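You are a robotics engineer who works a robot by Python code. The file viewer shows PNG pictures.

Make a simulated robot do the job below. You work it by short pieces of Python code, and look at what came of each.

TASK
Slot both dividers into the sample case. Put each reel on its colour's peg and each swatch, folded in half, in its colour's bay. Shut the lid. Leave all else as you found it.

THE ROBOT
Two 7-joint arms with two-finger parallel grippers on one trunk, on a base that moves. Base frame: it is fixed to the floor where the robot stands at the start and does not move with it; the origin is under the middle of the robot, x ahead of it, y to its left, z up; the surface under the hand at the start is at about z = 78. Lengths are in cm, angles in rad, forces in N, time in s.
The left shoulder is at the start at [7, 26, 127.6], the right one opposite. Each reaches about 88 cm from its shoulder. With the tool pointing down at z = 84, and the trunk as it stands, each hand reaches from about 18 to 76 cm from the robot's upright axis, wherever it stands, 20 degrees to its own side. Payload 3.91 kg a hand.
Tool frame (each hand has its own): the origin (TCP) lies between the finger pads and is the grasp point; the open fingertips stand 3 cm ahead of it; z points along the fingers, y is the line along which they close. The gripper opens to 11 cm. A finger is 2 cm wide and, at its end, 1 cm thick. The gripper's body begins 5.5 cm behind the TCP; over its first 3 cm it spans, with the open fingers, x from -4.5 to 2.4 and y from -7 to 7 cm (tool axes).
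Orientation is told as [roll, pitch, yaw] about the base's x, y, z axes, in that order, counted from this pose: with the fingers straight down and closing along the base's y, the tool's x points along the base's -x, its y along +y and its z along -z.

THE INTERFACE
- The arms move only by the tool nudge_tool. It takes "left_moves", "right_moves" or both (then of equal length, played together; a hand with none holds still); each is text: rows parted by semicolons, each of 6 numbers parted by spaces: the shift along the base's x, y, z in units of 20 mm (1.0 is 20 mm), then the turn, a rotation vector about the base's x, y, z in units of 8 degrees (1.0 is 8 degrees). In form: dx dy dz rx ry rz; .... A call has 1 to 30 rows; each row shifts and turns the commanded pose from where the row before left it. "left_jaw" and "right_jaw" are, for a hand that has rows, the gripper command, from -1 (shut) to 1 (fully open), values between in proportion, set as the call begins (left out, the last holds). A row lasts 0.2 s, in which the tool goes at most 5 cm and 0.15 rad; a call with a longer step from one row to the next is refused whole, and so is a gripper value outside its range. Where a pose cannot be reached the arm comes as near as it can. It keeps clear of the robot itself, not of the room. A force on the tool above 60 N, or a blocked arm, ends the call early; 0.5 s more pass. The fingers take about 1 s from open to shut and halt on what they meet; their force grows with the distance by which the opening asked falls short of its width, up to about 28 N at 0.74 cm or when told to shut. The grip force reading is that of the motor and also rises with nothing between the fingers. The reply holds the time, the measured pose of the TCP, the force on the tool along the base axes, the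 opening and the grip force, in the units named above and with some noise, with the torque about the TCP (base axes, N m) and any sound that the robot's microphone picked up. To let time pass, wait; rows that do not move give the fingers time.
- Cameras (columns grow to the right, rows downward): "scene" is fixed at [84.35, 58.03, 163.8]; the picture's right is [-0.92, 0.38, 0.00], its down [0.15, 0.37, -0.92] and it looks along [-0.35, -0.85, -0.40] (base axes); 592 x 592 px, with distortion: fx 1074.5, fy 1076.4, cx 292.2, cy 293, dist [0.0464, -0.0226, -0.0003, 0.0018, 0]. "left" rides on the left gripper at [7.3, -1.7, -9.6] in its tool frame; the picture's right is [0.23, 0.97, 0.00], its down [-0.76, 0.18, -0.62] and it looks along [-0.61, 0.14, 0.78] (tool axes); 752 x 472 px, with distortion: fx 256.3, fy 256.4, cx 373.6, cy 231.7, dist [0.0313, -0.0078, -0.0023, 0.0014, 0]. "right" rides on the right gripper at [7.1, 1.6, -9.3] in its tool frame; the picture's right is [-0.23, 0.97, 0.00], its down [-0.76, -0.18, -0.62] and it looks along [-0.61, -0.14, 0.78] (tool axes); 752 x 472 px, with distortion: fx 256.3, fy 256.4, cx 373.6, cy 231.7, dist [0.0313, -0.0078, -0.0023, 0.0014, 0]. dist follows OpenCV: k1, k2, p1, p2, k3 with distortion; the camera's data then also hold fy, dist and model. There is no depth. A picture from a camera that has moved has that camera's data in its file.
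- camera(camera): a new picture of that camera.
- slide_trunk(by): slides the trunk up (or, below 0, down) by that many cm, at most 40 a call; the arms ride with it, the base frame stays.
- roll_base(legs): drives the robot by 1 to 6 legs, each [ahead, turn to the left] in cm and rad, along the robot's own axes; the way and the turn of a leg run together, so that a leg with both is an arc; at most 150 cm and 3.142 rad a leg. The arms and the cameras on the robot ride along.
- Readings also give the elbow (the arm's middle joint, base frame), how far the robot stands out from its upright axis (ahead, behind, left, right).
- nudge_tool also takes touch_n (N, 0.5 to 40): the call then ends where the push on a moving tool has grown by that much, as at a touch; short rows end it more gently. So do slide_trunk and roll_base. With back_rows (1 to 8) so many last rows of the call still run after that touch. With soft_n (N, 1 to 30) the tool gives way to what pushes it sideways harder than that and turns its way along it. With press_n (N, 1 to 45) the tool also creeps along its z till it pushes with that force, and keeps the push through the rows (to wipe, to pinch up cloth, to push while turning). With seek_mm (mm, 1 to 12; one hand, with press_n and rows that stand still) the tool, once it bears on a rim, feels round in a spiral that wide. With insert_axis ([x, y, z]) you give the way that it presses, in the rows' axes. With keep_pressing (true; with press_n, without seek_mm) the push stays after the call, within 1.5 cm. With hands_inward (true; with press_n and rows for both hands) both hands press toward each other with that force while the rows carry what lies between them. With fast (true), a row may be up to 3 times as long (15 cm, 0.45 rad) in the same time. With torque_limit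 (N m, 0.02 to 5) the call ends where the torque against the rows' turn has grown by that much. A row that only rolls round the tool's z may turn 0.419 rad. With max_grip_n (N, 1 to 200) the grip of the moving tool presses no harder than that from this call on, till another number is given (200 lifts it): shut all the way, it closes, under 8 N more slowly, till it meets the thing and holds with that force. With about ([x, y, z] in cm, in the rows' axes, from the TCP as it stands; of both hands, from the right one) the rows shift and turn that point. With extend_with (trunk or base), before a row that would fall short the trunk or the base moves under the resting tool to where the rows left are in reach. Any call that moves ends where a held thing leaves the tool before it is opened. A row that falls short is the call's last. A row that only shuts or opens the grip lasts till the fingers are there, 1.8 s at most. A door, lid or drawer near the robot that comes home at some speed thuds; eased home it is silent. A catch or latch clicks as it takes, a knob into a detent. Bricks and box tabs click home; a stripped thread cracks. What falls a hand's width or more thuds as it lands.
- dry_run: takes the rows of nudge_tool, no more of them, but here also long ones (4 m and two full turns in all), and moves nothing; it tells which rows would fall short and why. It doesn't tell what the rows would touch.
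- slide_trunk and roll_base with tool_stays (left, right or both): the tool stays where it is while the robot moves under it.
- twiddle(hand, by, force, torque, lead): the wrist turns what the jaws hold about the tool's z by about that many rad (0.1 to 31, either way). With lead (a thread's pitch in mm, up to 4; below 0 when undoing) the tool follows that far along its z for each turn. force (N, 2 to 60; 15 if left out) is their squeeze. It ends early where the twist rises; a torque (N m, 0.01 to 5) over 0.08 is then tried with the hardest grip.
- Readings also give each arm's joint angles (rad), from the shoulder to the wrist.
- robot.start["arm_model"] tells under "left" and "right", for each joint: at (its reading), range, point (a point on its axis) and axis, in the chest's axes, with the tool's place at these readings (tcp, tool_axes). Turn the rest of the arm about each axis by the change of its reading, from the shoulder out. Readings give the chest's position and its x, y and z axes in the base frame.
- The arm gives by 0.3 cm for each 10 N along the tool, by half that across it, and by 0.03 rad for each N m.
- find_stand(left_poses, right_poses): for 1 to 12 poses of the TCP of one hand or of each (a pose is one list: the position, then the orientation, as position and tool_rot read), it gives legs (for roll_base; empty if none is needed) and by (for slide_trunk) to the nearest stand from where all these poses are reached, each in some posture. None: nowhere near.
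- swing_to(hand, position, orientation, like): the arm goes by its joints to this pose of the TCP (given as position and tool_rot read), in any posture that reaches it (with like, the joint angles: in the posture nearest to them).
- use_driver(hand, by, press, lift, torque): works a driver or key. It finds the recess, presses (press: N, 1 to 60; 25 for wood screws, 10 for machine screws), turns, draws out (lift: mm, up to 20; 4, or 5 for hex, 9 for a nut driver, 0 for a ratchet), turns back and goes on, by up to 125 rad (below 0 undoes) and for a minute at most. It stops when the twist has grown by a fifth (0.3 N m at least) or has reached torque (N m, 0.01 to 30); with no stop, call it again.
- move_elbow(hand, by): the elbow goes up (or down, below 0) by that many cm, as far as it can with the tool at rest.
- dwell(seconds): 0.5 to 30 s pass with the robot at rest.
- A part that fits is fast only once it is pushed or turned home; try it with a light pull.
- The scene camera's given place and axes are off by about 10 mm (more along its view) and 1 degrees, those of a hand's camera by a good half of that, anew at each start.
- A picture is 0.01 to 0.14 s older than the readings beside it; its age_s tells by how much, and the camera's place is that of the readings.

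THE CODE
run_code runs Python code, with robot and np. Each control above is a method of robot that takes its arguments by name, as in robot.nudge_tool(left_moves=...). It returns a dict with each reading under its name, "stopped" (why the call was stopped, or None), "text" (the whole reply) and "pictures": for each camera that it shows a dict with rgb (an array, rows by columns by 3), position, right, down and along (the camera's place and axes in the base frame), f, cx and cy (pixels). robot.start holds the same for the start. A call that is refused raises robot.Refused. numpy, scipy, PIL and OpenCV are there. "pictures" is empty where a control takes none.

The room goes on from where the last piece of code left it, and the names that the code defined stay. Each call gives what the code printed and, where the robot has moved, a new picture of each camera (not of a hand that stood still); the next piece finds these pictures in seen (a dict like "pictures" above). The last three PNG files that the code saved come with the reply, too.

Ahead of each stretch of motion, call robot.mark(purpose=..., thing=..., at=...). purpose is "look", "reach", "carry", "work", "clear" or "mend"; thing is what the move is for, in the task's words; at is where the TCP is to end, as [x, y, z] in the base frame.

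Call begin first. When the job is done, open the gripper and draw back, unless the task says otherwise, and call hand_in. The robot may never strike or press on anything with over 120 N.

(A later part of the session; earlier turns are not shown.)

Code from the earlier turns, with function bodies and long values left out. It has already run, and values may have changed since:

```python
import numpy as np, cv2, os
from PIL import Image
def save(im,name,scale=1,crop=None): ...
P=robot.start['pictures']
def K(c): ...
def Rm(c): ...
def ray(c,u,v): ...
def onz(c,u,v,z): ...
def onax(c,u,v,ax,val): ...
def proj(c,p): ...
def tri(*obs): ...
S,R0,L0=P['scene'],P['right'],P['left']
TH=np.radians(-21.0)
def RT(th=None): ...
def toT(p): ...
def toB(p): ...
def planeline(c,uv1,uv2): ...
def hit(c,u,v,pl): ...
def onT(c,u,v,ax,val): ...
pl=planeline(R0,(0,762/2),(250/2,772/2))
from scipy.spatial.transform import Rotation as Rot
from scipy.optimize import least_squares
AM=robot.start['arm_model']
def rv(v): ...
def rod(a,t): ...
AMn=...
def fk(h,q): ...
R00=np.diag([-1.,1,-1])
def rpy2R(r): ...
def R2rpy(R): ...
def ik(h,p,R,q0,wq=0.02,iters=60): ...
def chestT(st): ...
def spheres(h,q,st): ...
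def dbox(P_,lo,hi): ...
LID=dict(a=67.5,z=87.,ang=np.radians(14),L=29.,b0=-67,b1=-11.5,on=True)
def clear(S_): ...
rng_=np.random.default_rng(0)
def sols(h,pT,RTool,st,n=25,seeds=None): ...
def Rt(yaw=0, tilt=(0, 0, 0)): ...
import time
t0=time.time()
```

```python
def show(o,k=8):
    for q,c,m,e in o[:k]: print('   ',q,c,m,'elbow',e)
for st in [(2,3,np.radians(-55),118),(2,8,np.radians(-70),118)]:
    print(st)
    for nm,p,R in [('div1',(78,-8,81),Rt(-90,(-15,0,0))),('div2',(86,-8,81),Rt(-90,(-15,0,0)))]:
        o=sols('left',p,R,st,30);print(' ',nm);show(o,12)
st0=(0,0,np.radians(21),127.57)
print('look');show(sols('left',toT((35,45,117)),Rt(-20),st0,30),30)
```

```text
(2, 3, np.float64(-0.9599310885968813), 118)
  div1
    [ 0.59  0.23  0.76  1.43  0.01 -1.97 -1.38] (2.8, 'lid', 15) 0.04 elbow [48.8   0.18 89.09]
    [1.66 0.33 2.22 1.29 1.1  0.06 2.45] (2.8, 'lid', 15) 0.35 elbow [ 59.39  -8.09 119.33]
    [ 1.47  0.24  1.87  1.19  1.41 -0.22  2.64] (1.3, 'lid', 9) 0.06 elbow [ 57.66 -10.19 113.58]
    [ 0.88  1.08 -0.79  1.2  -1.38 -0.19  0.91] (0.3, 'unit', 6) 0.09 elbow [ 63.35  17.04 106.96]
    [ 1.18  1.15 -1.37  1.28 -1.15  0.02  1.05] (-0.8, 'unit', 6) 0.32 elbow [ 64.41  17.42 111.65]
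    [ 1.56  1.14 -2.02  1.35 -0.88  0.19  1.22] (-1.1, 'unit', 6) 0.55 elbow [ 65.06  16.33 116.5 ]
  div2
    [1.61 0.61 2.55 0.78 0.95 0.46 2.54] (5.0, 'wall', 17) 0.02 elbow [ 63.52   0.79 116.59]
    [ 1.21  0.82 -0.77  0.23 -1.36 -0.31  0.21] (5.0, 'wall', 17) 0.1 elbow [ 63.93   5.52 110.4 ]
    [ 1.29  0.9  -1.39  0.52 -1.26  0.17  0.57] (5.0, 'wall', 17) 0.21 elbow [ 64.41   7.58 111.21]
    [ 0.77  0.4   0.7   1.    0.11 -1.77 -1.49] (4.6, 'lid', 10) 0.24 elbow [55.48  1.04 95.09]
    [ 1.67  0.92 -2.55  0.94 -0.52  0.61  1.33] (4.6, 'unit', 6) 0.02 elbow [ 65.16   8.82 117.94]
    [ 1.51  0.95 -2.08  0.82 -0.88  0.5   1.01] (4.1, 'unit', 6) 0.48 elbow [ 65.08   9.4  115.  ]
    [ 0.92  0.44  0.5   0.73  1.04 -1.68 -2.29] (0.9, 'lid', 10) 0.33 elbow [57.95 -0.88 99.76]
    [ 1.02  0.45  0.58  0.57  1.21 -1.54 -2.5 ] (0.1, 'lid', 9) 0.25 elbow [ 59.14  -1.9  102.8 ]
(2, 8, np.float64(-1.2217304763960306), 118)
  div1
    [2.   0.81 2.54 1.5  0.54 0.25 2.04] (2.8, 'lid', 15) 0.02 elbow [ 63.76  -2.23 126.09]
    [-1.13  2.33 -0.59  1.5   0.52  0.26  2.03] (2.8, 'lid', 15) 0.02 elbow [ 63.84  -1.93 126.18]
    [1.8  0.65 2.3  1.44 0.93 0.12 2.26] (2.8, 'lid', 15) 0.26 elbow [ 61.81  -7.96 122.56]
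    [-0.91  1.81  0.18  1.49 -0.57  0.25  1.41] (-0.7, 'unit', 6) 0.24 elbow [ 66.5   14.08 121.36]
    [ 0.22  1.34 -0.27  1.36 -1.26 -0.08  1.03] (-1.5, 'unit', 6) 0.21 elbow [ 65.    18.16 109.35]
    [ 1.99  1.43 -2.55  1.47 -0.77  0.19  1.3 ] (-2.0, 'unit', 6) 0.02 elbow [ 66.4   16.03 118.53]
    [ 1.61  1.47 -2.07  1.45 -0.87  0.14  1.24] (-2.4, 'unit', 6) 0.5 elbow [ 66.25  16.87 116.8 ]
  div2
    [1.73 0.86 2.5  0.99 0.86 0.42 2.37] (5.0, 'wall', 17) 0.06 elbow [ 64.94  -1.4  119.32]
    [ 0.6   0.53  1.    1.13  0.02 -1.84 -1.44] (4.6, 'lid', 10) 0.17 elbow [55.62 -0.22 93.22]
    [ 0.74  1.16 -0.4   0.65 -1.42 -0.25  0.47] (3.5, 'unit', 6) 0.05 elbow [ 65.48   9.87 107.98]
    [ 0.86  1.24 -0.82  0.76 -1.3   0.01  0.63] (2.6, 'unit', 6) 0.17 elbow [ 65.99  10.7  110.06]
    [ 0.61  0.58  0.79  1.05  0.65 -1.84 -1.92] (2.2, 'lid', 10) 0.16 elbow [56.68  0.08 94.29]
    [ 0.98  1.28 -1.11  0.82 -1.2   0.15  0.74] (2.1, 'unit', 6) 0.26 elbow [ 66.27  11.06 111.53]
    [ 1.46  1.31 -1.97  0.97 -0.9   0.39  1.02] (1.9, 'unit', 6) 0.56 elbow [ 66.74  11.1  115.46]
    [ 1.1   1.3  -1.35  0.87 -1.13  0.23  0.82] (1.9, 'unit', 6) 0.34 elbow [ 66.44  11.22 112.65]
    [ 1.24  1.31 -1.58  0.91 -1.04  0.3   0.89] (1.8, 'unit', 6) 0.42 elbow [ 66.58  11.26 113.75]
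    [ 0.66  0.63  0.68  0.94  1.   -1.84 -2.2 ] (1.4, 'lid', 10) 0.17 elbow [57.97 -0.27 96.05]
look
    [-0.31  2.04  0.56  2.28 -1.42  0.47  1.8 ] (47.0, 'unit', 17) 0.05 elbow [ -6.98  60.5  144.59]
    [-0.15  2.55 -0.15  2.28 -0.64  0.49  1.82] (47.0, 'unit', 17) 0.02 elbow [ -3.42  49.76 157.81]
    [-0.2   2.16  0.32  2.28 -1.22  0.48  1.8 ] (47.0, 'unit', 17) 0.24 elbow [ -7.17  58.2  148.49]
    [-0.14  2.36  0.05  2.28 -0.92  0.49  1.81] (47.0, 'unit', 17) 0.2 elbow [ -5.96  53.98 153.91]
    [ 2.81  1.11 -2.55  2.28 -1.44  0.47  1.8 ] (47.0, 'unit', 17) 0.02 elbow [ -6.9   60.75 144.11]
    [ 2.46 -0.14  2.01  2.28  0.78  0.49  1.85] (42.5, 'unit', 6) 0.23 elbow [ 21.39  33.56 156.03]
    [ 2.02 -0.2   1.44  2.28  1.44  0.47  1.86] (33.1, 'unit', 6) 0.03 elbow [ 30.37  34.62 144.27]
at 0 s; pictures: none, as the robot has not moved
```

```python
o=sols('left',toT((40,40,114)),Rt(-20),st0,20,seeds=[np.array([2.3,0.6,-2.3,2.0,-1.0,0.5,1.7])]);show(o,10)
robot.mark(purpose="reach",thing="first divider",at=[40,40,114])
r=robot.swing_to(hand='left',position=[40,40,114],orientation=[0,0,np.radians(-41)],like=[2.6,0.75,-2.4,2.15,-1.1,0.5,1.7])
print(r['text'])
```

```text
[ 2.55  0.95 -2.45  2.22 -1.24  0.39  1.95] (40.5, 'unit', 17) 0.11 elbow [  0.84  59.89 145.86]
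    [ 2.4   1.02 -2.21  2.22 -1.41  0.38  1.95] (40.5, 'unit', 17) 0.05 elbow [  1.12  61.53 142.45]
t: 5.4
left_position: [40.04, 40.03, 113.93]
left_tool_rot: [-0.002, -0.002, -0.716]
left_ft_force: [0.2, -0.3, 0.1]
left_torque: [0.05, 0.02, 0.0]
left_grip_width: 11.0
left_grasp_force: 0.2
left_joint angles: [2.498, 0.981, -2.367, 2.217, -1.307, 0.387, 1.946]
left_elbow: [22.5, 56.2, 144.5]
right_position: [39.22, -49.72, 112.65]
right_tool_rot: [0.0, 0.0, 0.0]
right_ft_force: [-0.1, 0.0, 0.1]
right_torque: [-0.01, -0.02, 0.0]
right_grip_width: 11.0
right_grasp_force: 0.0
right_joint angles: [-0.372, 2.126, 0.279, 2.059, -1.189, 0.38, 2.314]
right_elbow: [17.3, -57.7, 145.7]
trunk travel left (down, up): [-78.6, 15.4]
robot x, y, heading: [-0.3, -0.11, -0.001]
stands out: [46.0, 28.0, 64.0, 66.0]
chest position: [0.02, -0.01, 127.56]
chest axes: [[1.0, 0.0, -0.0001], [0.0, 1.0, 0.0], [0.0001, 0.0, 1.0]]
at 5 s; pictures: scene, left
```

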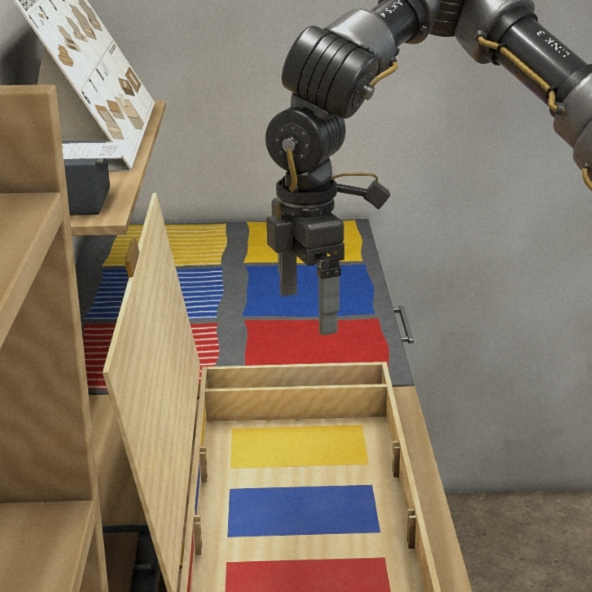

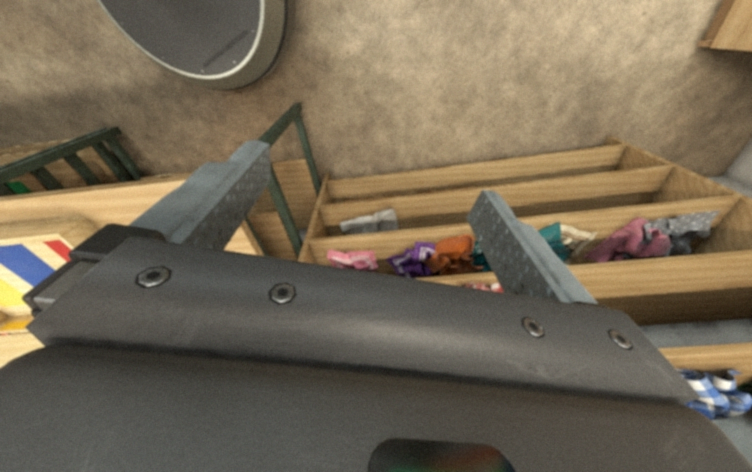

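```python
L1=seen['left']
save(L1['rgb'],'a.png',3,(0,0,400,300))
for z in (25,30,35):
    pts=np.array([onT(L1,u,v,2,z) for u,v in [(103,2),(128,33),(160,62),(195,77),(225,77),(250,58),(262,25),(262,2)]])
    print(z,np.hypot(pts[:,0],pts[:,1]))
pts=np.array([onT(L1,u,v,2,5) for u,v in [(222,89),(250,84),(272,62),(284,30),(286,2)]]);print(np.hypot(pts[:,0],pts[:,1]))
for uv in [(298,104),(118,129),(135,178),(0,172),(322,192),(325,177),(615,141),(700,45)]: print(uv,onT(L1,*uv,2,0))
```

```text
25 [23.43 23.44 24.17 24.08 23.99 23.49 23.2  22.83]
30 [19.72 20.27 21.88 22.94 23.95 24.47 24.71 24.46]
35 [16.11 17.34 19.94 22.18 24.19 25.57 26.24 26.08]
[31.45 28.89 25.88 24.55 24.3 ]
(298, 104) [38.97 16.14  0.  ]
(118, 129) [ 40.39 -69.38   0.  ]
(135, 178) [ 64.11 -78.96   0.  ]
(0, 172) [  53.57 -145.03    0.  ]
(322, 192) [82.94 15.81  0.  ]
(325, 177) [74.35 19.58  0.  ]
(615, 141) [ 73.15 159.76   0.  ]
(700, 45) [ 38.51 174.47   0.  ]
at 5 s; pictures: a.png
```

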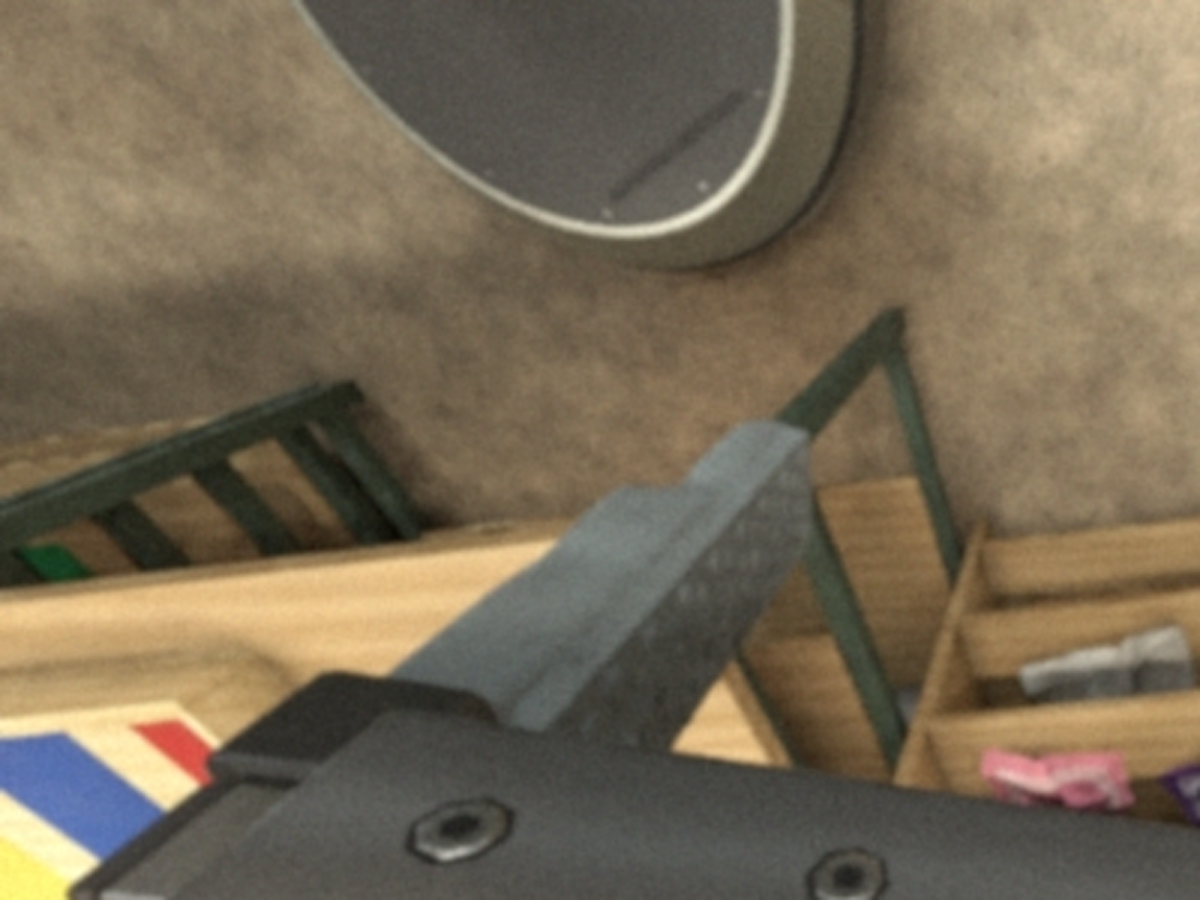

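```python
robot.mark(purpose="reach",thing="first divider",at=list(toB((64,-1.5,114))))
r=robot.roll_base(legs=[[0,-1.065],[10,0]])
print(r['text'])
LAST=r
def stand(r=None):
    r=r or LAST
    c=toT(r['chest position']);ax=np.array(r['chest axes']);return (c[0],c[1],np.arctan2(ax[0][1],ax[0][0])-TH,c[2])
def status(r=None):
    r=r or LAST;st=stand(r)
    print('t',r['t'],'stopped',r['stopped'],'stand',np.array([st[0],st[1],np.degrees(st[2]),st[3]]))
    for h in('left','right'):
        R=RT().T@rpy2R(r[h+'_tool_rot'])
        print(h,'T',toT(r[h+'_position']),'z',R[:,2],'y',R[:,1],'F',toT(r[h+'_ft_force']),'w',r[h+'_grip_width'],'g',r[h+'_grasp_force'],'\n    q',np.array(r[h+'_joint angles']),'elb',toT(r[h+'_elbow']),clear(spheres(h,r[h+'_joint angles'],st)))
status()
```

```text
t: 10.0
left_position: [58.79, -24.69, 114.08]
left_tool_rot: [-0.002, -0.004, -1.792]
left_ft_force: [-0.3, 0.3, 0.5]
left_torque: [-0.03, -0.04, 0.0]
left_grip_width: 11.0
left_grasp_force: 0.0
left_joint angles: [2.498, 0.979, -2.363, 2.218, -1.307, 0.389, 1.948]
left_elbow: [64.9, -1.8, 144.6]
right_position: [-20.44, -66.63, 112.79]
right_tool_rot: [0.0, -0.002, -1.073]
right_ft_force: [0.0, 0.5, 0.0]
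right_torque: [-0.06, 0.0, 0.01]
right_grip_width: 11.0
right_grasp_force: 0.1
right_joint angles: [-0.37, 2.126, 0.279, 2.061, -1.189, 0.382, 2.316]
right_elbow: [-37.9, -51.3, 145.8]
trunk travel left (down, up): [-78.6, 15.4]
robot x, y, heading: [4.95, -8.7, -1.075]
stands out: [45.0, 28.0, 64.0, 66.0]
chest position: [4.6, -8.51, 127.57]
chest axes: [[0.4758, -0.8796, 0.0019], [0.8796, 0.4758, 0.0], [-0.0009, 0.0017, 1.0]]
t 10.0 stopped None stand [  7.34  -6.3  -40.59 127.57]
left T [ 63.73  -1.98 114.08] z [-0. -0. -1.] y [ 0.99  0.14 -0.  ] F [-0.39  0.17  0.5 ] w 11.0 g 0.0 
    q [ 2.5   0.98 -2.36  2.22 -1.31  0.39  1.95] elb [ 61.23  21.58 144.6 ] (2.5, 'unit', 6)
right T [  4.8  -69.53 112.79] z [ 0. -0. -1.] y [0.65 0.76 0.  ] F [-0.18  0.47  0.  ] w 11.0 g 0.1 
    q [-0.37  2.13  0.28  2.06 -1.19  0.38  2.32] elb [-17.   -61.47 145.8 ] (41.7, 'case', 17)
at 10 s; pictures: scene, right, left
```

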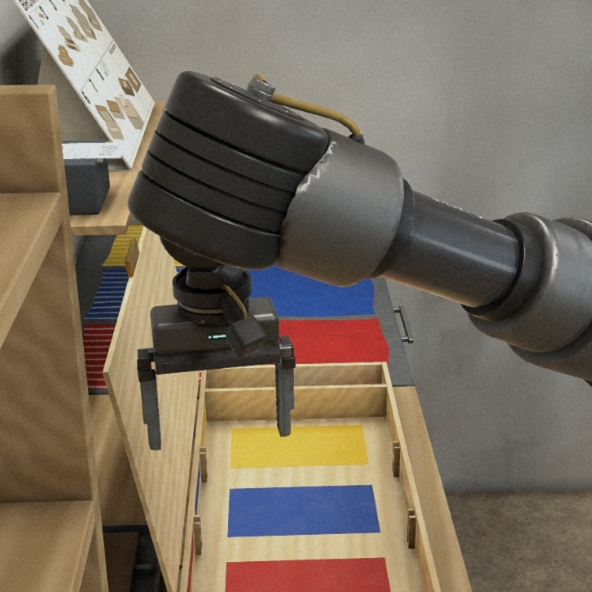

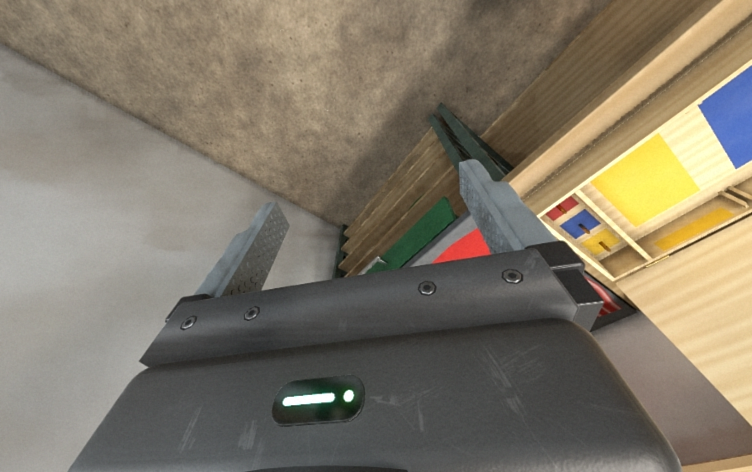

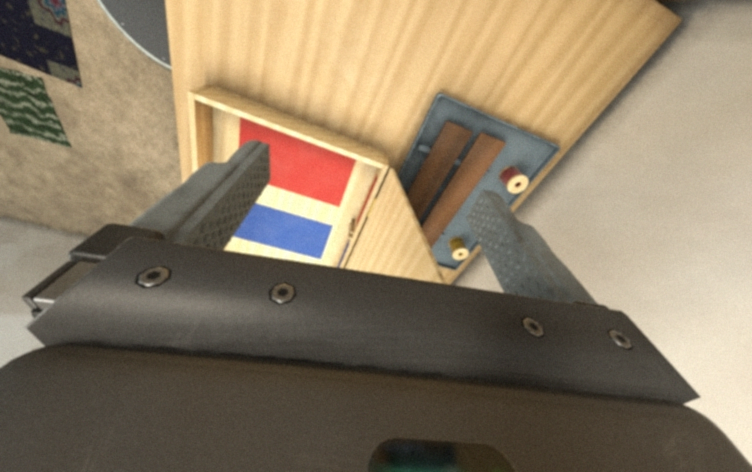

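```python
L2=seen['left'];R2=seen['right'];S2=seen['scene']
save(L2['rgb'],'a.png',6,(380,80,580,290))
save(R2['rgb'],'b.png',4,(480,60,752,340))
save(L2['rgb'],'c.png',4,(160,0,460,290))
print(robot.dry_run(left_moves="0 0 1 0 0 0").keys())
```

```text
dict_keys(['stopped', 'text', 'every row is in reach', 'pictures'])
at 10 s; pictures: scene, a.png, b.png, c.png
```

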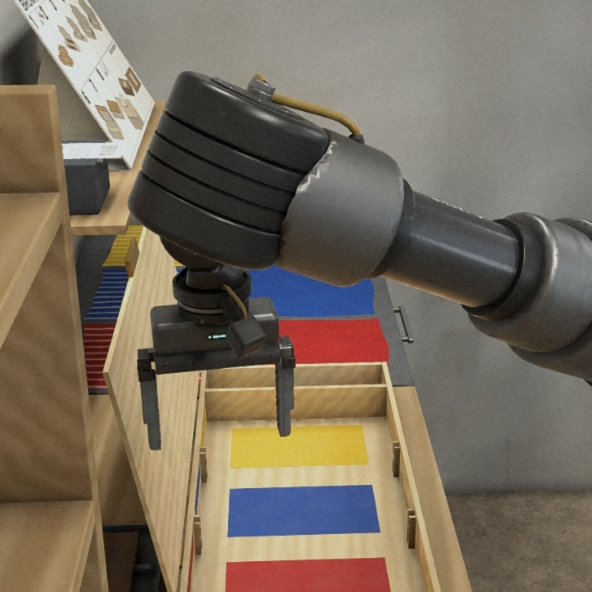

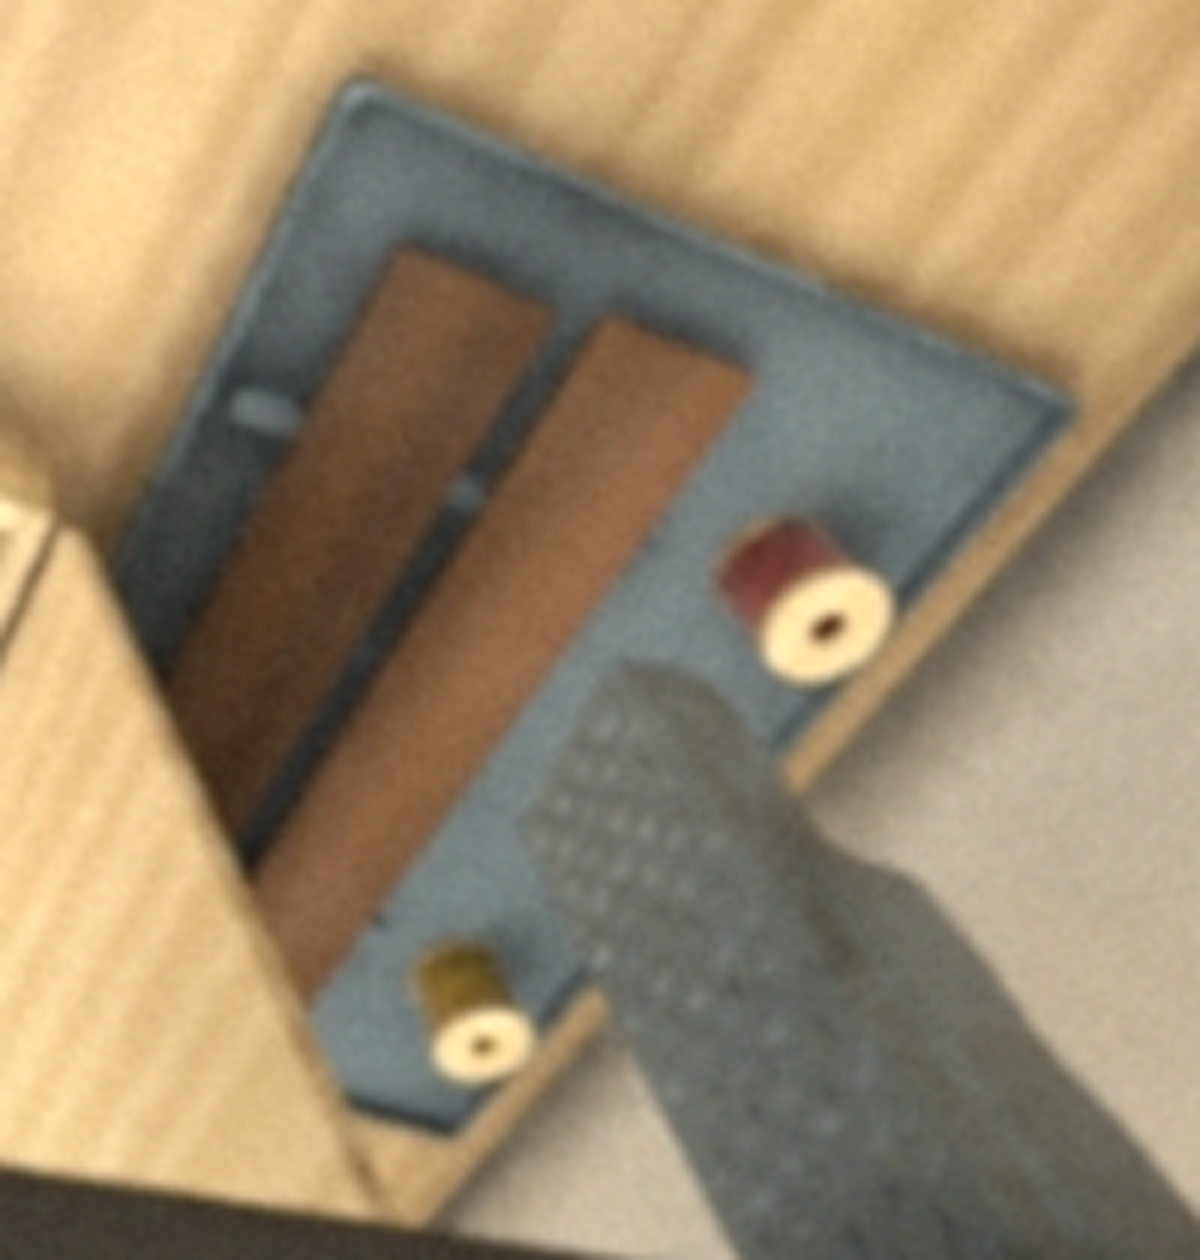

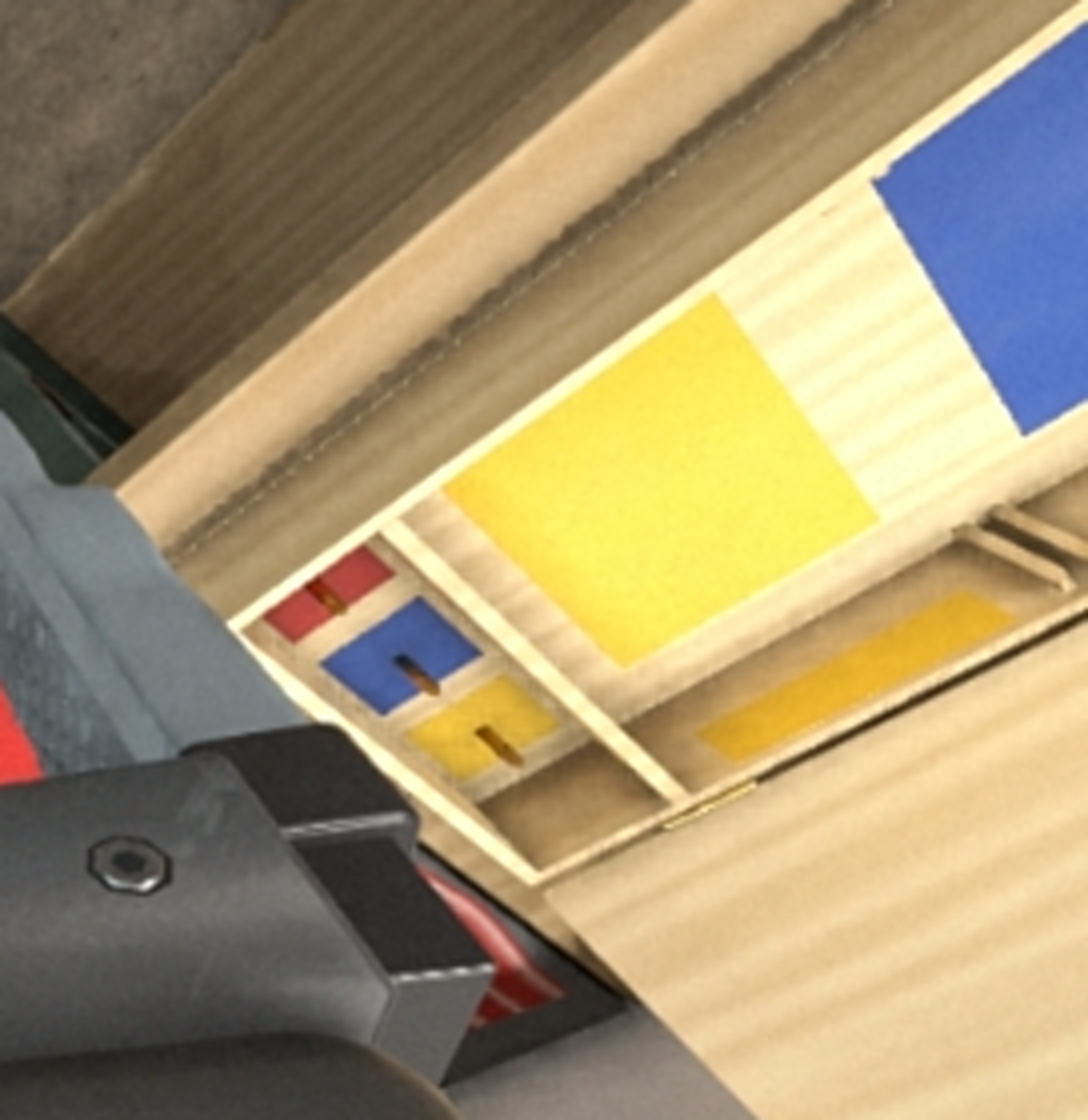

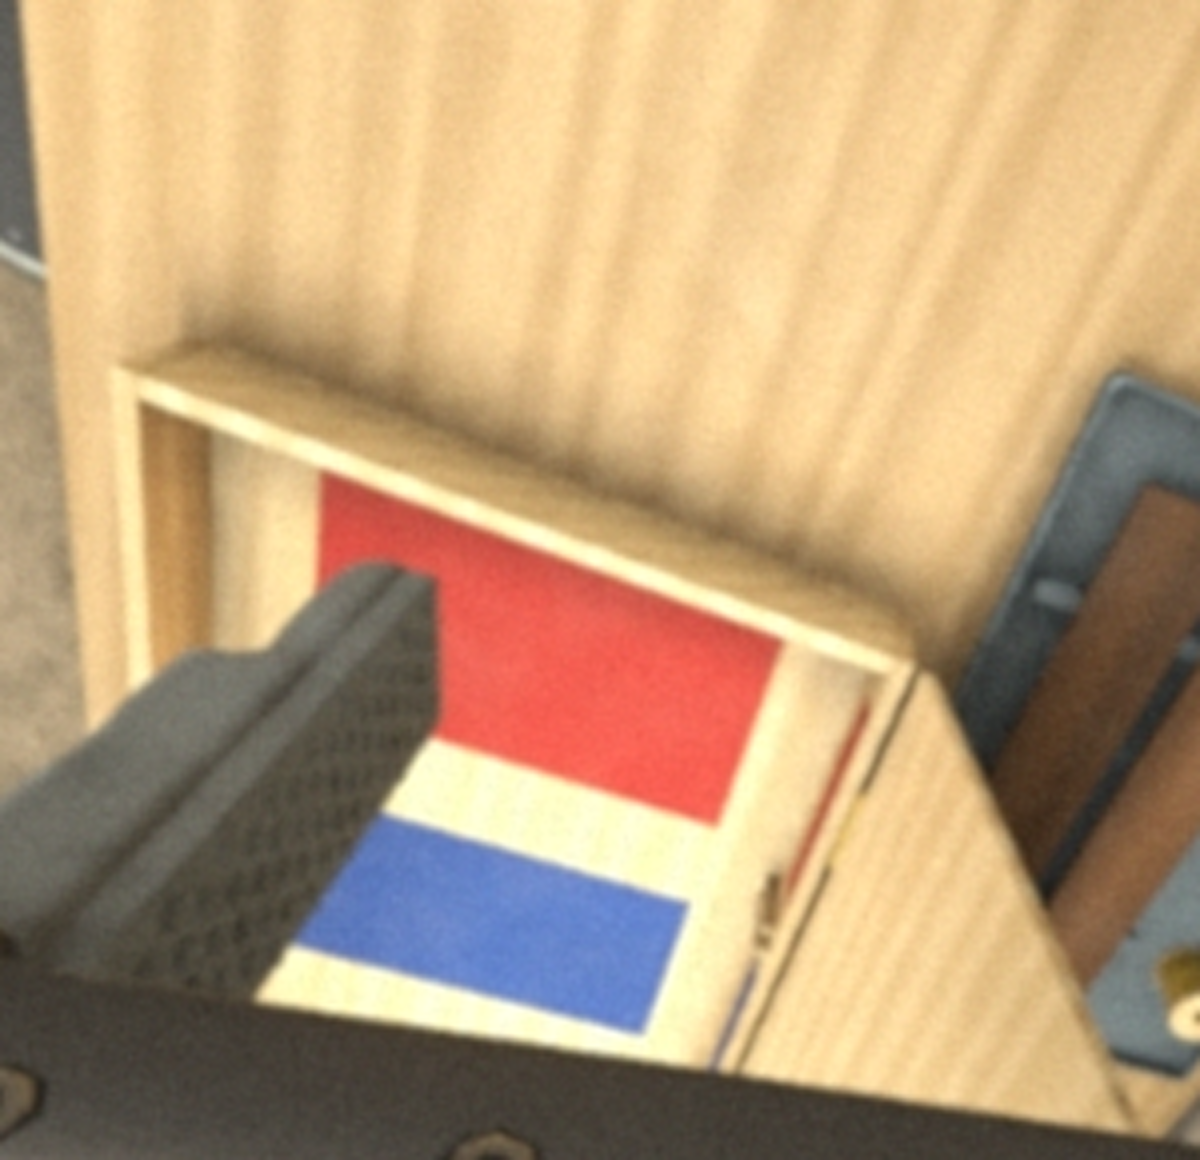

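```python
def cz(x,y,x0,y0,s): return (x0+(x+0.5)/s-0.5,y0+(y+0.5)/s-0.5)
A=lambda x,y:cz(x,y,380,80,6)
for n,p in dict(d1a=(402,245),d1b=(557,310),d2a=(605,310),d2b=(757,372),d1far=(170,680),d2far=(312,1003),d2f2=(252,880),bat=(235,408)).items(): print(n,onT(L2,*A(*p),2,80))
for n,p in dict(red=(827,626),yel=(483,1044),redl=(762,640),redr=(892,610)).items(): print(n,onT(L2,*A(*p),2,82.5))
for n,p in dict(t1=(355,78),t2=(1078,405),t3=(455,1132)).items(): print(n,onT(L2,*A(*p),2,79))
C=lambda x,y:cz(x,y,160,0,4)
for n,p in dict(c1=(113,367),c2=(916,660)).items(): print(n,onT(L2,*C(*p),2,85.5))
for n,p in dict(c1=(200,340),c2=(912,635),te=(20,0),te2=(88,720)).items(): print(n,onT(L2,*C(*p),2,78))
for n,p in dict(red=(717,828),b1=(689,904),b2=(645,1035)).items(): print(n,onT(L2,*C(*p),2,79))
for p in [(81,86),(65,0),(0,50),(70,146),(42,78),(0,70),(8,133),(0,217),(130,225)]: print('floor',onT(L2,*p,2,0))
print('blue reel',onT(L0,287/2,405/2,2,82.5))
print(toT(tri((L2,*C(916,660)),(L0,358/2,255/2))[0]),tri((L2,*C(916,660)),(L0,358/2,255/2))[1])
print(toT(tri((L2,*C(717,828)),(L0,223/2,92/2))[0]),tri((L2,*C(717,828)),(L0,223/2,92/2))[1])
print(toT(tri((L2,*C(689,904)),(L0,144/2,43/2))[0]),tri((L2,*C(689,904)),(L0,144/2,43/2))[1])
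print(toT(tri((L2,680,19),(L2,680,19),(L0,600/2,510/2))[0]))
```

```text
d1a [76.43 -1.97 80.  ]
d1b [81.29 -1.9  80.  ]
d2a [82.51 -1.43 80.  ]
d2b [87.5  -1.33 80.  ]
d1far [ 76.59 -16.12  80.  ]
d2far [ 87.87 -26.77  80.  ]
d2f2 [ 82.94 -22.37  80.  ]
bat [74.36 -7.47 80.  ]
red [92.91 -6.29 82.5 ]
yel [ 93.13 -24.44  82.5 ]
redl [91.46 -7.34 82.5 ]
redr [94.3 -5.2 82.5]
t1 [73.49  0.91 79.  ]
t2 [97.34  1.01 79.  ]
t3 [ 97.63 -31.69  79.  ]
c1 [ 41.11 -10.56  85.5 ]
c2 [ 69.56 -10.01  85.5 ]
c1 [ 40.31 -11.34  78.  ]
c2 [ 70.56 -11.92  78.  ]
te [35.04 -3.17 78.  ]
te2 [ 35.16 -30.72  78.  ]
red [ 65.12 -24.73  79.  ]
b1 [ 65.11 -30.03  79.  ]
b2 [ 65.35 -40.71  79.  ]
floor [-44.62 -60.03   0.  ]
floor [-42.19 -30.33   0.  ]
floor [-70.57 -57.1    0.  ]
floor [-56.83 -92.12  -0.  ]
floor [-58.61 -62.57   0.  ]
floor [-73.58 -65.47   0.  ]
floor [-81.57 -95.56   0.  ]
floor [-107.22 -157.09    0.  ]
floor [ -39.27 -135.98   -0.  ]
blue reel [ 93.31 -16.71  82.5 ]
[ 69.95 -11.58  83.72] [0.81, 0.81]
[ 65.17 -25.33  78.9 ] [0.44, 0.44]
[ 65.22 -30.98  78.46] [0.41, 0.41]
[115.1   25.57  58.28]
at 10 s; pictures: none, as the robot has not moved
```

```python
def toolpose(r,h): return np.array(r[h+'_position']),rpy2R(r[h+'_tool_rot'])
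MOUNT={}
for h in('left','right'):
    p,R=toolpose(robot.start,h);c=P[h]
    MOUNT[h]=(R.T@(c['position']-p),R.T@Rm(c));print(h,MOUNT[h][0],MOUNT[h][1].T.round(4).tolist())
    c=seen[h];p,R=toolpose(LAST,h);print(R.T@(c['position']-p),(R.T@Rm(c)).T.round(4).tolist())
    pts=np.array([[x,y,3] for y in(-5.5,5.5) for x in (1,-1)]);print(proj(c,pts@R.T+p))
def tile(ims):
    H=max(i.shape[0] for i in ims);return np.hstack([np.pad(i,((0,H-i.shape[0]),(0,4),(0,0))) for i in ims])
def crop(im,x0,y0,x1,y1,s): return cv2.resize(im[y0:y1,x0:x1],None,fx=s,fy=s,interpolation=cv2.INTER_CUBIC)
Image.fromarray(tile([crop(L0['rgb'],220,130,290,210,10),crop(L0['rgb'],455,175,525,255,10)])).save('a.png')
Image.fromarray(tile([crop(R0['rgb'],235,190,305,270,10),crop(R0['rgb'],445,145,515,225,10)])).save('b.png')
```

```text
left [ 7.17 -1.73 -9.55] [[0.2284, 0.9735, 0.0007], [-0.7604, 0.1788, -0.6243], [-0.6079, 0.1421, 0.7811]]
[ 7.23 -1.62 -9.55] [[0.2284, 0.9736, -0.0033], [-0.7622, 0.1768, -0.6226], [-0.6056, 0.1447, 0.7824]]
[[269.86 157.2 ]
 [270.62 191.31]
 [470.19 199.74]
 [455.16 227.07]]
right [ 7.16  1.66 -9.41] [[-0.2253, 0.9743, -0.0007], [-0.7605, -0.1763, -0.6249], [-0.6089, -0.1402, 0.7808]]
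[ 7.13  1.57 -9.41] [[-0.2272, 0.9738, -0.0022], [-0.7604, -0.1788, -0.6243], [-0.6083, -0.1401, 0.7812]]
[[275.02 198.98]
 [290.32 226.62]
 [477.98 155.28]
 [477.05 189.94]]
at 10 s; pictures: a.png, b.png
```

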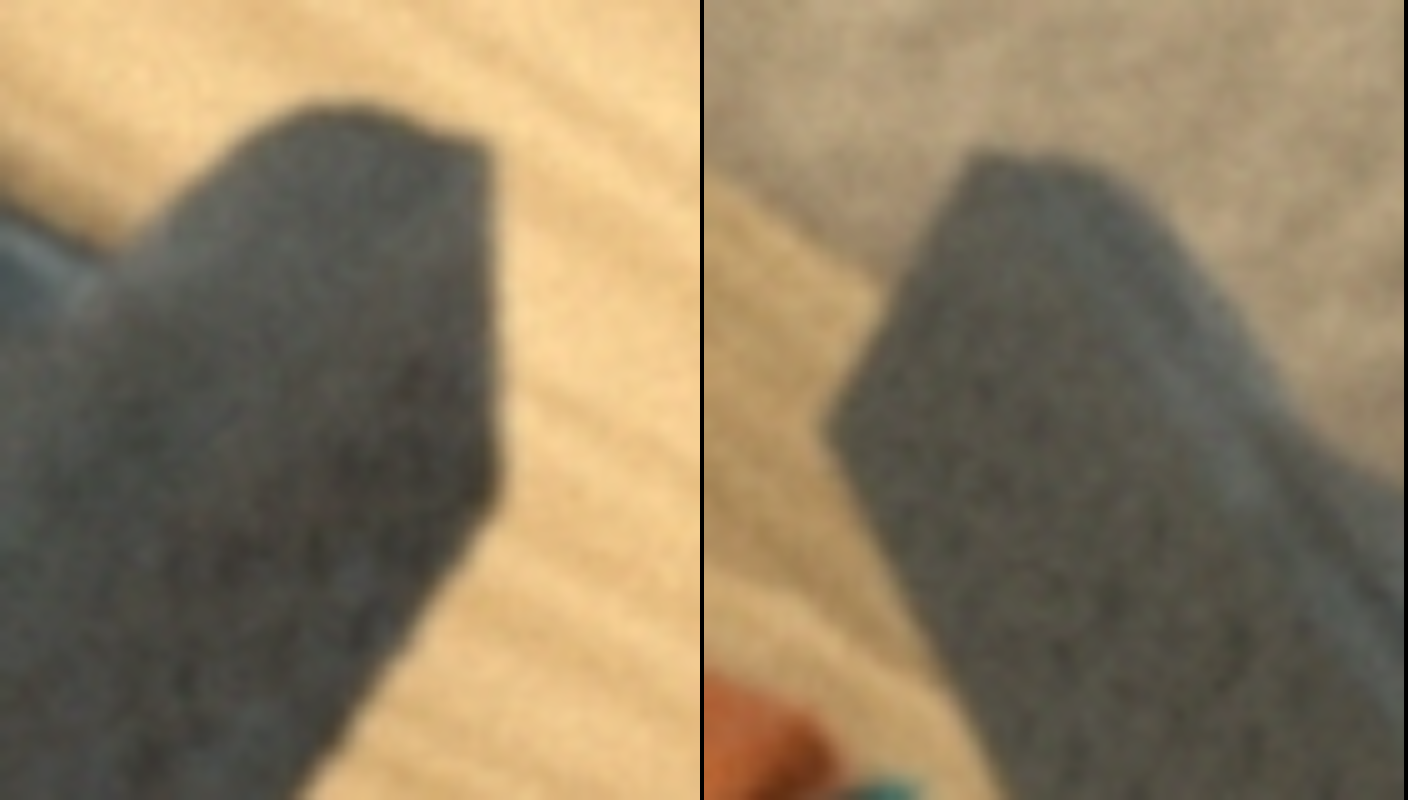

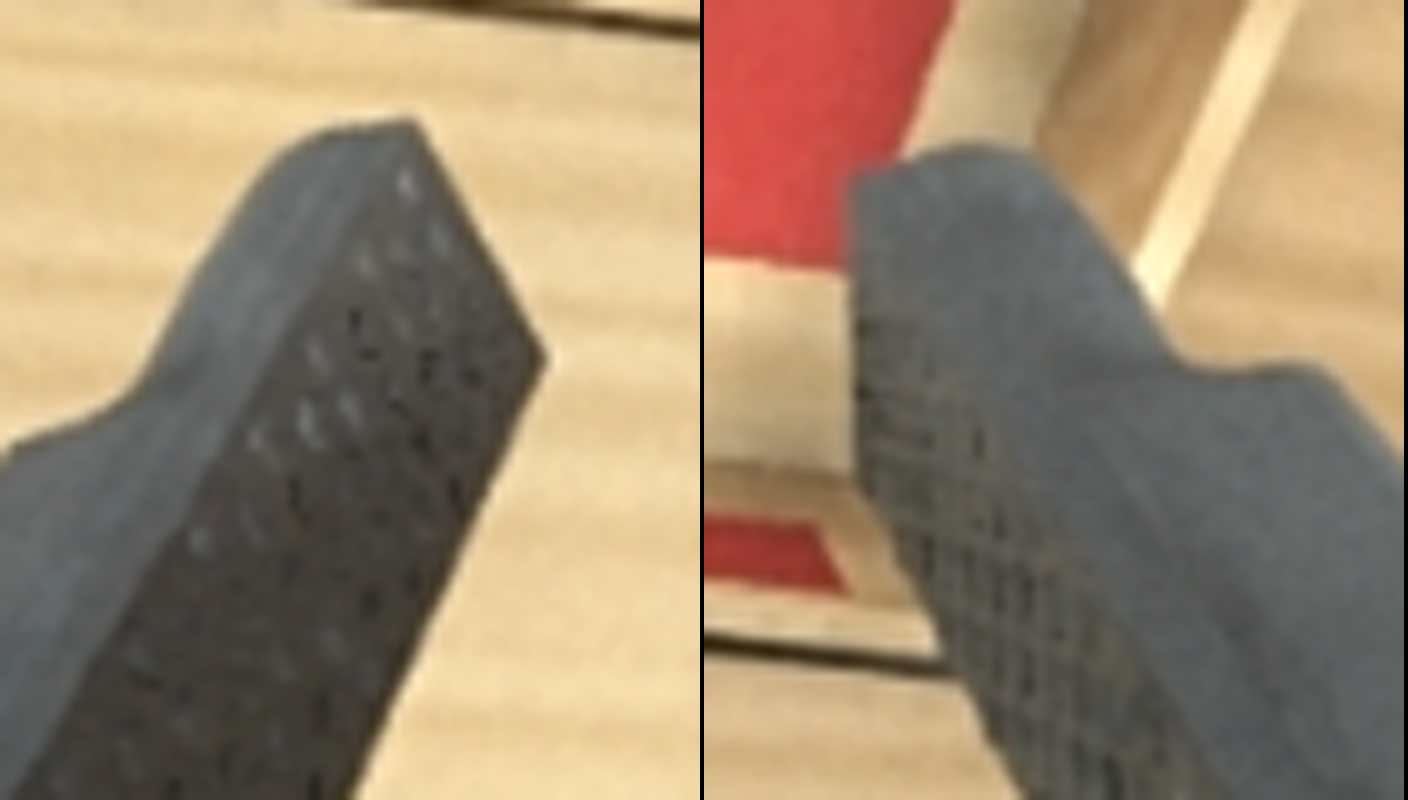

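```python
from scipy.ndimage import map_coordinates, gaussian_filter
def snap(name,n=4):
    cs=[robot.camera(camera=name) for i in range(n)]
    ps=[c['pictures'][name] for c in cs];c=dict(ps[0])
    c['rgb']=np.mean([p['rgb'] for p in ps],0).round().astype(np.uint8)
    c['position']=np.mean([p['position'] for p in ps],0)
    U,_,Vt=np.linalg.svd(np.mean([Rm(p) for p in ps],0));M=U@Vt
    c['right'],c['down'],c['along']=M.T;c['name']=name
    c['_sd']=np.std([p['position'] for p in ps],0)
    return c
r=robot.camera(camera='left');print(r.keys(),r['text'])
L2=snap('left',6);R2=snap('right',6);S2=snap('scene',4);print(L2['_sd'],R2['_sd'],L2['position'],seen['left']['position'])
for c,n in((L0,'left'),(L1,'left'),(R0,'right'),(S,'scene')):c['name']=n
def edgepts(c,p,q,lo=2.5,hi=16,w=3.5):
    im=c['rgb'].astype(float);p=np.array(p,float);d=np.array(q,float)-p;L=np.linalg.norm(d);d/=L;n=np.array([-d[1],d[0]]);out=[]
    for s in np.arange(lo,min(hi,L-2),1.):
        ts=np.arange(-w,w+.01,.25);xy=p+s*d+ts[:,None]*n
        pr=np.stack([map_coordinates(im[...,k],[xy[:,1],xy[:,0]],order=1,mode='nearest') for k in range(3)],1)
        a,b=pr[:3].mean(0),pr[-3:].mean(0);f=(pr-a)@(b-a)/((b-a)@(b-a)+1e-9)
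        out.append(p+s*d+n*(w-np.trapezoid(np.clip(f,0,1),ts)))
    return np.array(out)
def fitl(pts):
    m=pts.mean(0);d=np.linalg.svd(pts-m)[2][0];return m,d
def corner(c,p,q1,q2,hi=16):
    p=np.array(p,float)
    for it in range(3):
        (m1,d1),(m2,d2)=fitl(edgepts(c,p,q1,4,hi)),fitl(edgepts(c,p,q2,4,hi))
        t=np.linalg.solve(np.c_[d1,-d2],m2-m1);p=m1+t[0]*d1
        q1=m1+np.sign((m1-p)@d1)*d1*30;q2=m2+np.sign((m2-p)@d2)*d2*30
    return p
h=lambda *a:np.array(a)/2-0.25
Bc=lambda x,y:np.array(cz(x,y,480,60,4));Cc=lambda x,y:np.array(cz(x,y,160,0,4))
# names: colour, F/N far/near, R/L right(-b)/left(+b)
quads=[(S,'y',dict(FR=h(463,857),NR=h(723,850),NL=h(737,927),FL=h(461,936)),'FR NR NL FL'),
(S,'b',dict(FR=h(459,977),NR=h(745,969),NL=h(761,1063),FL=h(455,1073)),'FR NR NL FL'),
(S,'r',dict(FR=h(453,1124),NR=h(769,1115),NL=h(780,1183),FL=h(451,1183)),'FR NR'),
(R0,'y',dict(FR=h(440,283),FL=h(569,299),NL=h(541,0),NR=h(370,0)),'FR FL'),
(R0,'b',dict(FR=h(629,308),FL=h(750,323),NR=h(623,9),NL=h(788,36)),'FR FL NR NL'),
(R0,'r',dict(FR=h(806,328),NR=h(864,49),NL=h(1021,73),FL=h(925,342)),'FR NR NL'),
(L0,'r',dict(FR=h(223,92),FL=h(365,172),NR=h(224,0),NL=h(395,0)),'FR'),
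(L0,'b',dict(FL=h(144,43),FR=h(66,0),NL=h(141,0),NR=h(0,0)),'FL'),
(L2,'r',dict(FR=Cc(717,828),FL=Cc(785,640),NR=Cc(440,740),NL=Cc(322,470)),'FR'),
(L2,'b',dict(FL=Cc(689,904),FR=Cc(645,1035),NL=Cc(385,815),NR=Cc(300,947)),'FL FR'),
(R2,'y',dict(FR=Bc(624,668),FL=Bc(879,518),NR=Bc(442,490),NL=Bc(715,293)),'FR FL'),
(R2,'b',dict(FR=Bc(1024,436),FL=Bc(1088,403),NR=Bc(875,180),NL=Bc(1088,20)),'FR')]
nb=dict(FR=('FL','NR'),FL=('FR','NL'),NR=('FR','NL'),NL=('FL','NR'))
OBS=[]
for c,col,q,use in quads:
    for k in use.split():
        p=corner(c,q[k],q[nb[k][0]],q[nb[k][1]]);OBS.append((c,col+k,p));print(c['name'],col+k,p,p-q[k])
```

```text
dict_keys(['stopped', 'text', 'taken', 'pictures']) taken
[0. 0. 0.] [0. 0. 0.] [ 58.82 -17.25 123.6 ] [ 58.82 -17.25 123.6 ]
scene yFR [231.93 428.37] [0.68 0.12]
scene yNR [361.34 424.89] [0.09 0.14]
scene yNL [368.03 463.73] [-0.22  0.48]
scene yFL [230.18 467.96] [-0.07  0.21]
scene bFR [229.25 488.47] [-0.    0.22]
scene bNR [371.48 484.47] [-0.77  0.22]
scene bNL [380.06 532.07] [-0.19  0.82]
scene bFL [227.21 536.74] [-0.04  0.49]
scene rFR [225.97 561.91] [-0.28  0.16]
scene rNR [384.24 556.87] [-0.01 -0.38]
right yFR [219.77 140.7 ] [ 0.02 -0.55]
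right yFL [284.22 149.29] [-0.03  0.04]
right bFR [313.66 153.55] [-0.59 -0.2 ]
right bFL [374.04 161.32] [-0.71  0.07]
right bNR [310.7    3.25] [-0.55 -1.  ]
right bNL [394.    17.73] [ 0.25 -0.02]
right rFR [401.77 164.97] [-0.98  1.22]
right rNR [431.6   23.99] [-0.15 -0.26]
right rNL [509.99  36.19] [-0.26 -0.06]
left rFR [110.74  44.69] [-0.51 -1.06]
left bFL [71.33 21.91] [-0.42  0.66]
left rFR [338.88 206.54] [ 0.01 -0.08]
left bFL [332.11 225.4 ] [ 0.23 -0.22]
left bFR [320.02 258.63] [-0.85  0.26]
right yFR [635.17 226.92] [-0.46  0.3 ]
right yFL [699.88 189.39] [0.51 0.26]
right bFR [735.51 168.79] [-0.11  0.16]
at 10 s; pictures: none, as the robot has not moved
```

```python
CAL={n:np.zeros(6) for n in('left','right','scene')}
def cal(c,x=None):
    x=CAL[c['name']] if x is None else x
    M=Rm(c);d=dict(c);d['position']=np.array(c['position'])+M@x[:3];M2=M@rv(x[3:]);d['right'],d['down'],d['along']=M2.T;return d
def nomcam(h):
    d=dict(P[h]);d['position']=MOUNT[h][0];d['right'],d['down'],d['along']=MOUNT[h][1].T;d['name']=h;return d
FING={'left':[((1,-5.5,3),(268.7,143.8)),((-1,-5.5,3),(269.7,179.0)),((1,5.5,3),(481.6,189.3)),((-1,5.5,3),(466.3,217.5))],
'right':[((1,-5.5,3),(275.8,201.3)),((-1,-5.5,3),(289.3,225.3)),((1,5.5,3),(458.8,162.3)),((-1,5.5,3),(459.8,192.8))]}
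def casept(x,name):
    a0,b0,th,zf,La,Wb,pit=x[:7]
    i={'y':-1,'b':0,'r':1}[name[0]]
    loc=np.array([La/2*(1 if name[1]=='F' else -1),i*pit+Wb/2*(1 if name[2]=='L' else -1),0])
    return toB(np.array([a0,b0,zf])+RT(th)@loc)
def resid(x,verbose=False):
    cc={'left':x[7:13],'right':x[13:19],'scene':x[19:25]};out=[]
    for c,n,p in OBS:
        e=proj(cal(c,cc[c['name']]),casept(x,n))[0]-p;out+=list(e/(1.0 if c['name']=='scene' else 0.7))
        if verbose:print(c['name'],n,e)
    for hh in FING:
        for X,p in FING[hh]:
            e=proj(cal(nomcam(hh),cc[hh]),X)[0]-p;out+=list(e/1.0)
            if verbose:print(hh,X,e)
    for n in cc:
        s=0.6 if n!='scene' else 1;out+=list(cc[n]/(s*np.array([1,1,2,.0175,.0175,.0175])))
    return np.array(out)
x0=np.r_[54,-36,0,79,20,10,15,np.zeros(18)]
sol=least_squares(resid,x0,loss='soft_l1');X=sol.x;resid(X,True)
print(X[:7],np.degrees(X[2]));print(X[7:].reshape(3,6)*[1,1,1,57.3,57.3,57.3]);print(np.sqrt(np.diag(np.linalg.inv(sol.jac.T@sol.jac))))
```

```text
scene yFR [-0.16  0.06]
scene yNR [ 0.09 -0.12]
scene yNL [0.12 0.21]
scene yFL [-0.09 -0.04]
scene bFR [-0.03  0.05]
scene bNR [ 0.18 -0.1 ]
scene bNL [-0.19 -0.07]
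scene bFL [-0.03 -0.18]
scene rFR [ 0.13 -0.03]
scene rNR [-0.05  0.23]
right yFR [-0.09  0.06]
right yFL [-0.02  0.23]
right bFR [ 0.07 -0.1 ]
right bFL [ 0.02 -0.07]
right bNR [-0.14 -0.11]
right bNL [-0.22 -0.03]
right rFR [ 0.17 -0.2 ]
right rNR [0.3  0.06]
right rNL [0.08 0.21]
left rFR [-0.25 -0.13]
left bFL [ 0.23 -0.03]
left rFR [-0.14  0.03]
left bFL [ 0.06 -0.12]
left bFR [0.35 0.16]
right yFR [ 0.32 -0.44]
right yFL [-0.06  0.16]
right bFR [-0.19  0.09]
left (1, -5.5, 3) [ 0.09 -0.92]
left (-1, -5.5, 3) [0.17 1.58]
left (1, 5.5, 3) [ 0.31 -0.75]
left (-1, 5.5, 3) [-1.13  0.96]
right (1, -5.5, 3) [-0.18 -0.65]
right (-1, -5.5, 3) [0.33 0.65]
right (1, 5.5, 3) [ 0.04 -0.28]
right (-1, 5.5, 3) [-0.16  0.38]
[ 55.48 -36.1    0.01  78.41  19.91  10.91  16.09] 0.3725290253020206
[[-0.2   0.44  0.83  0.19  0.19  0.47]
 [ 0.57  0.13 -1.32  0.17 -0.5  -0.13]
 [-0.27  0.08 -0.55 -0.21 -0.62  0.7 ]]
[0.16 0.14 0.   0.3  0.13 0.09 0.1  0.06 0.06 0.07 0.   0.   0.   0.09 0.08 0.08 0.   0.01 0.   0.71 0.7  0.86 0.   0.   0.  ]
at 10 s; pictures: none, as the robot has not moved
```

```python
CAL={'left':X[7:13].copy(),'right':X[13:19].copy(),'scene':X[19:25].copy()}
cB=toB((X[0],X[1],X[3]));TH=TH+X[2];X[:2]=toT(cB)[:2];X[2]=0;print(np.degrees(TH),toT(cB))
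Sc,R0c,L0c,L2c,R2c,S2c=[cal(c) for c in(S,R0,L0,L2,R2,S2)]
def triT(*o):
    p,e=tri(*o);return toT(p),e
save(R0['rgb'],'a.png',5,(130,0,330,210))
save(R0['rgb'],'b.png',8,(280,150,440,225))
save(S2['rgb'],'c.png',5,(185,350,430,592))
print('case far R top',triT((Sc,*h(404,735)),(R0c,*h(291,343)),(R2c,*Bc(538,884))))
print('case near R top',triT((Sc,*h(773,724)),(R2c,*Bc(229,625))))
print('case far L top',triT((L0c,*h(358,257)),(L2c,*Cc(916,660))))
for n,p in dict(d1a=(402,245),d1b=(557,310),d2a=(605,310),d2b=(757,372),d1far=(170,680),d2far=(312,1003),d2f2=(252,880),bat=(235,408)).items(): print(n,onT(L2c,*A(*p),2,79.5),onT(L2c,*A(*p),2,80.5))
print('d1 far corner',onT(Sc,*cz(395,410,60,450,5),2,79.5),onT(Sc,*cz(395,410,60,450,5),2,80.5))
print('batten',triT((L2c,*A(265,412)),(L0c,*cz(878,330,60,100,6))))
for n,p in dict(c1=(200,340),c2=(912,635),te=(20,0),te2=(88,720)).items(): print(n,onT(L2c,*C(*p),2,78))
```

```text
-20.62747097469798 [ 55.25 -36.46  78.41]
case far R top (array([ 69.94, -68.17,  83.86]), [0.12, 0.16, 0.11])
case near R top (array([ 40.44, -67.74,  83.97]), [0.11, 0.11])
case far L top (array([ 70.09, -11.97,  83.69]), [0.25, 0.25])
d1a [76.84 -3.18 79.5 ] [76.49 -3.02 80.5 ]
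d1b [81.73 -3.17 79.5 ] [81.26 -3.01 80.5 ]
d2a [82.97 -2.71 79.5 ] [82.47 -2.57 80.5 ]
d2b [88.01 -2.67 79.5 ] [87.39 -2.52 80.5 ]
d1far [ 76.82 -17.35  79.5 ] [ 76.46 -16.87  80.5 ]
d2far [ 88.   -28.15  79.5 ] [ 87.39 -27.42  80.5 ]
d2f2 [ 83.11 -23.69  79.5 ] [ 82.61 -23.06  80.5 ]
bat [74.68 -8.67 79.5 ] [74.38 -8.39 80.5 ]
d1 far corner [ 76.64 -31.19  79.5 ] [ 76.43 -29.81  80.5 ]
batten (array([75.58, -8.57, 79.39]), [0.06, 0.06])
c1 [ 40.84 -11.92  78.  ]
c2 [ 70.72 -12.87  78.  ]
te [35.72 -3.8  78.  ]
te2 [ 35.63 -30.88  78.  ]
at 10 s; pictures: a.png, b.png, c.png
```

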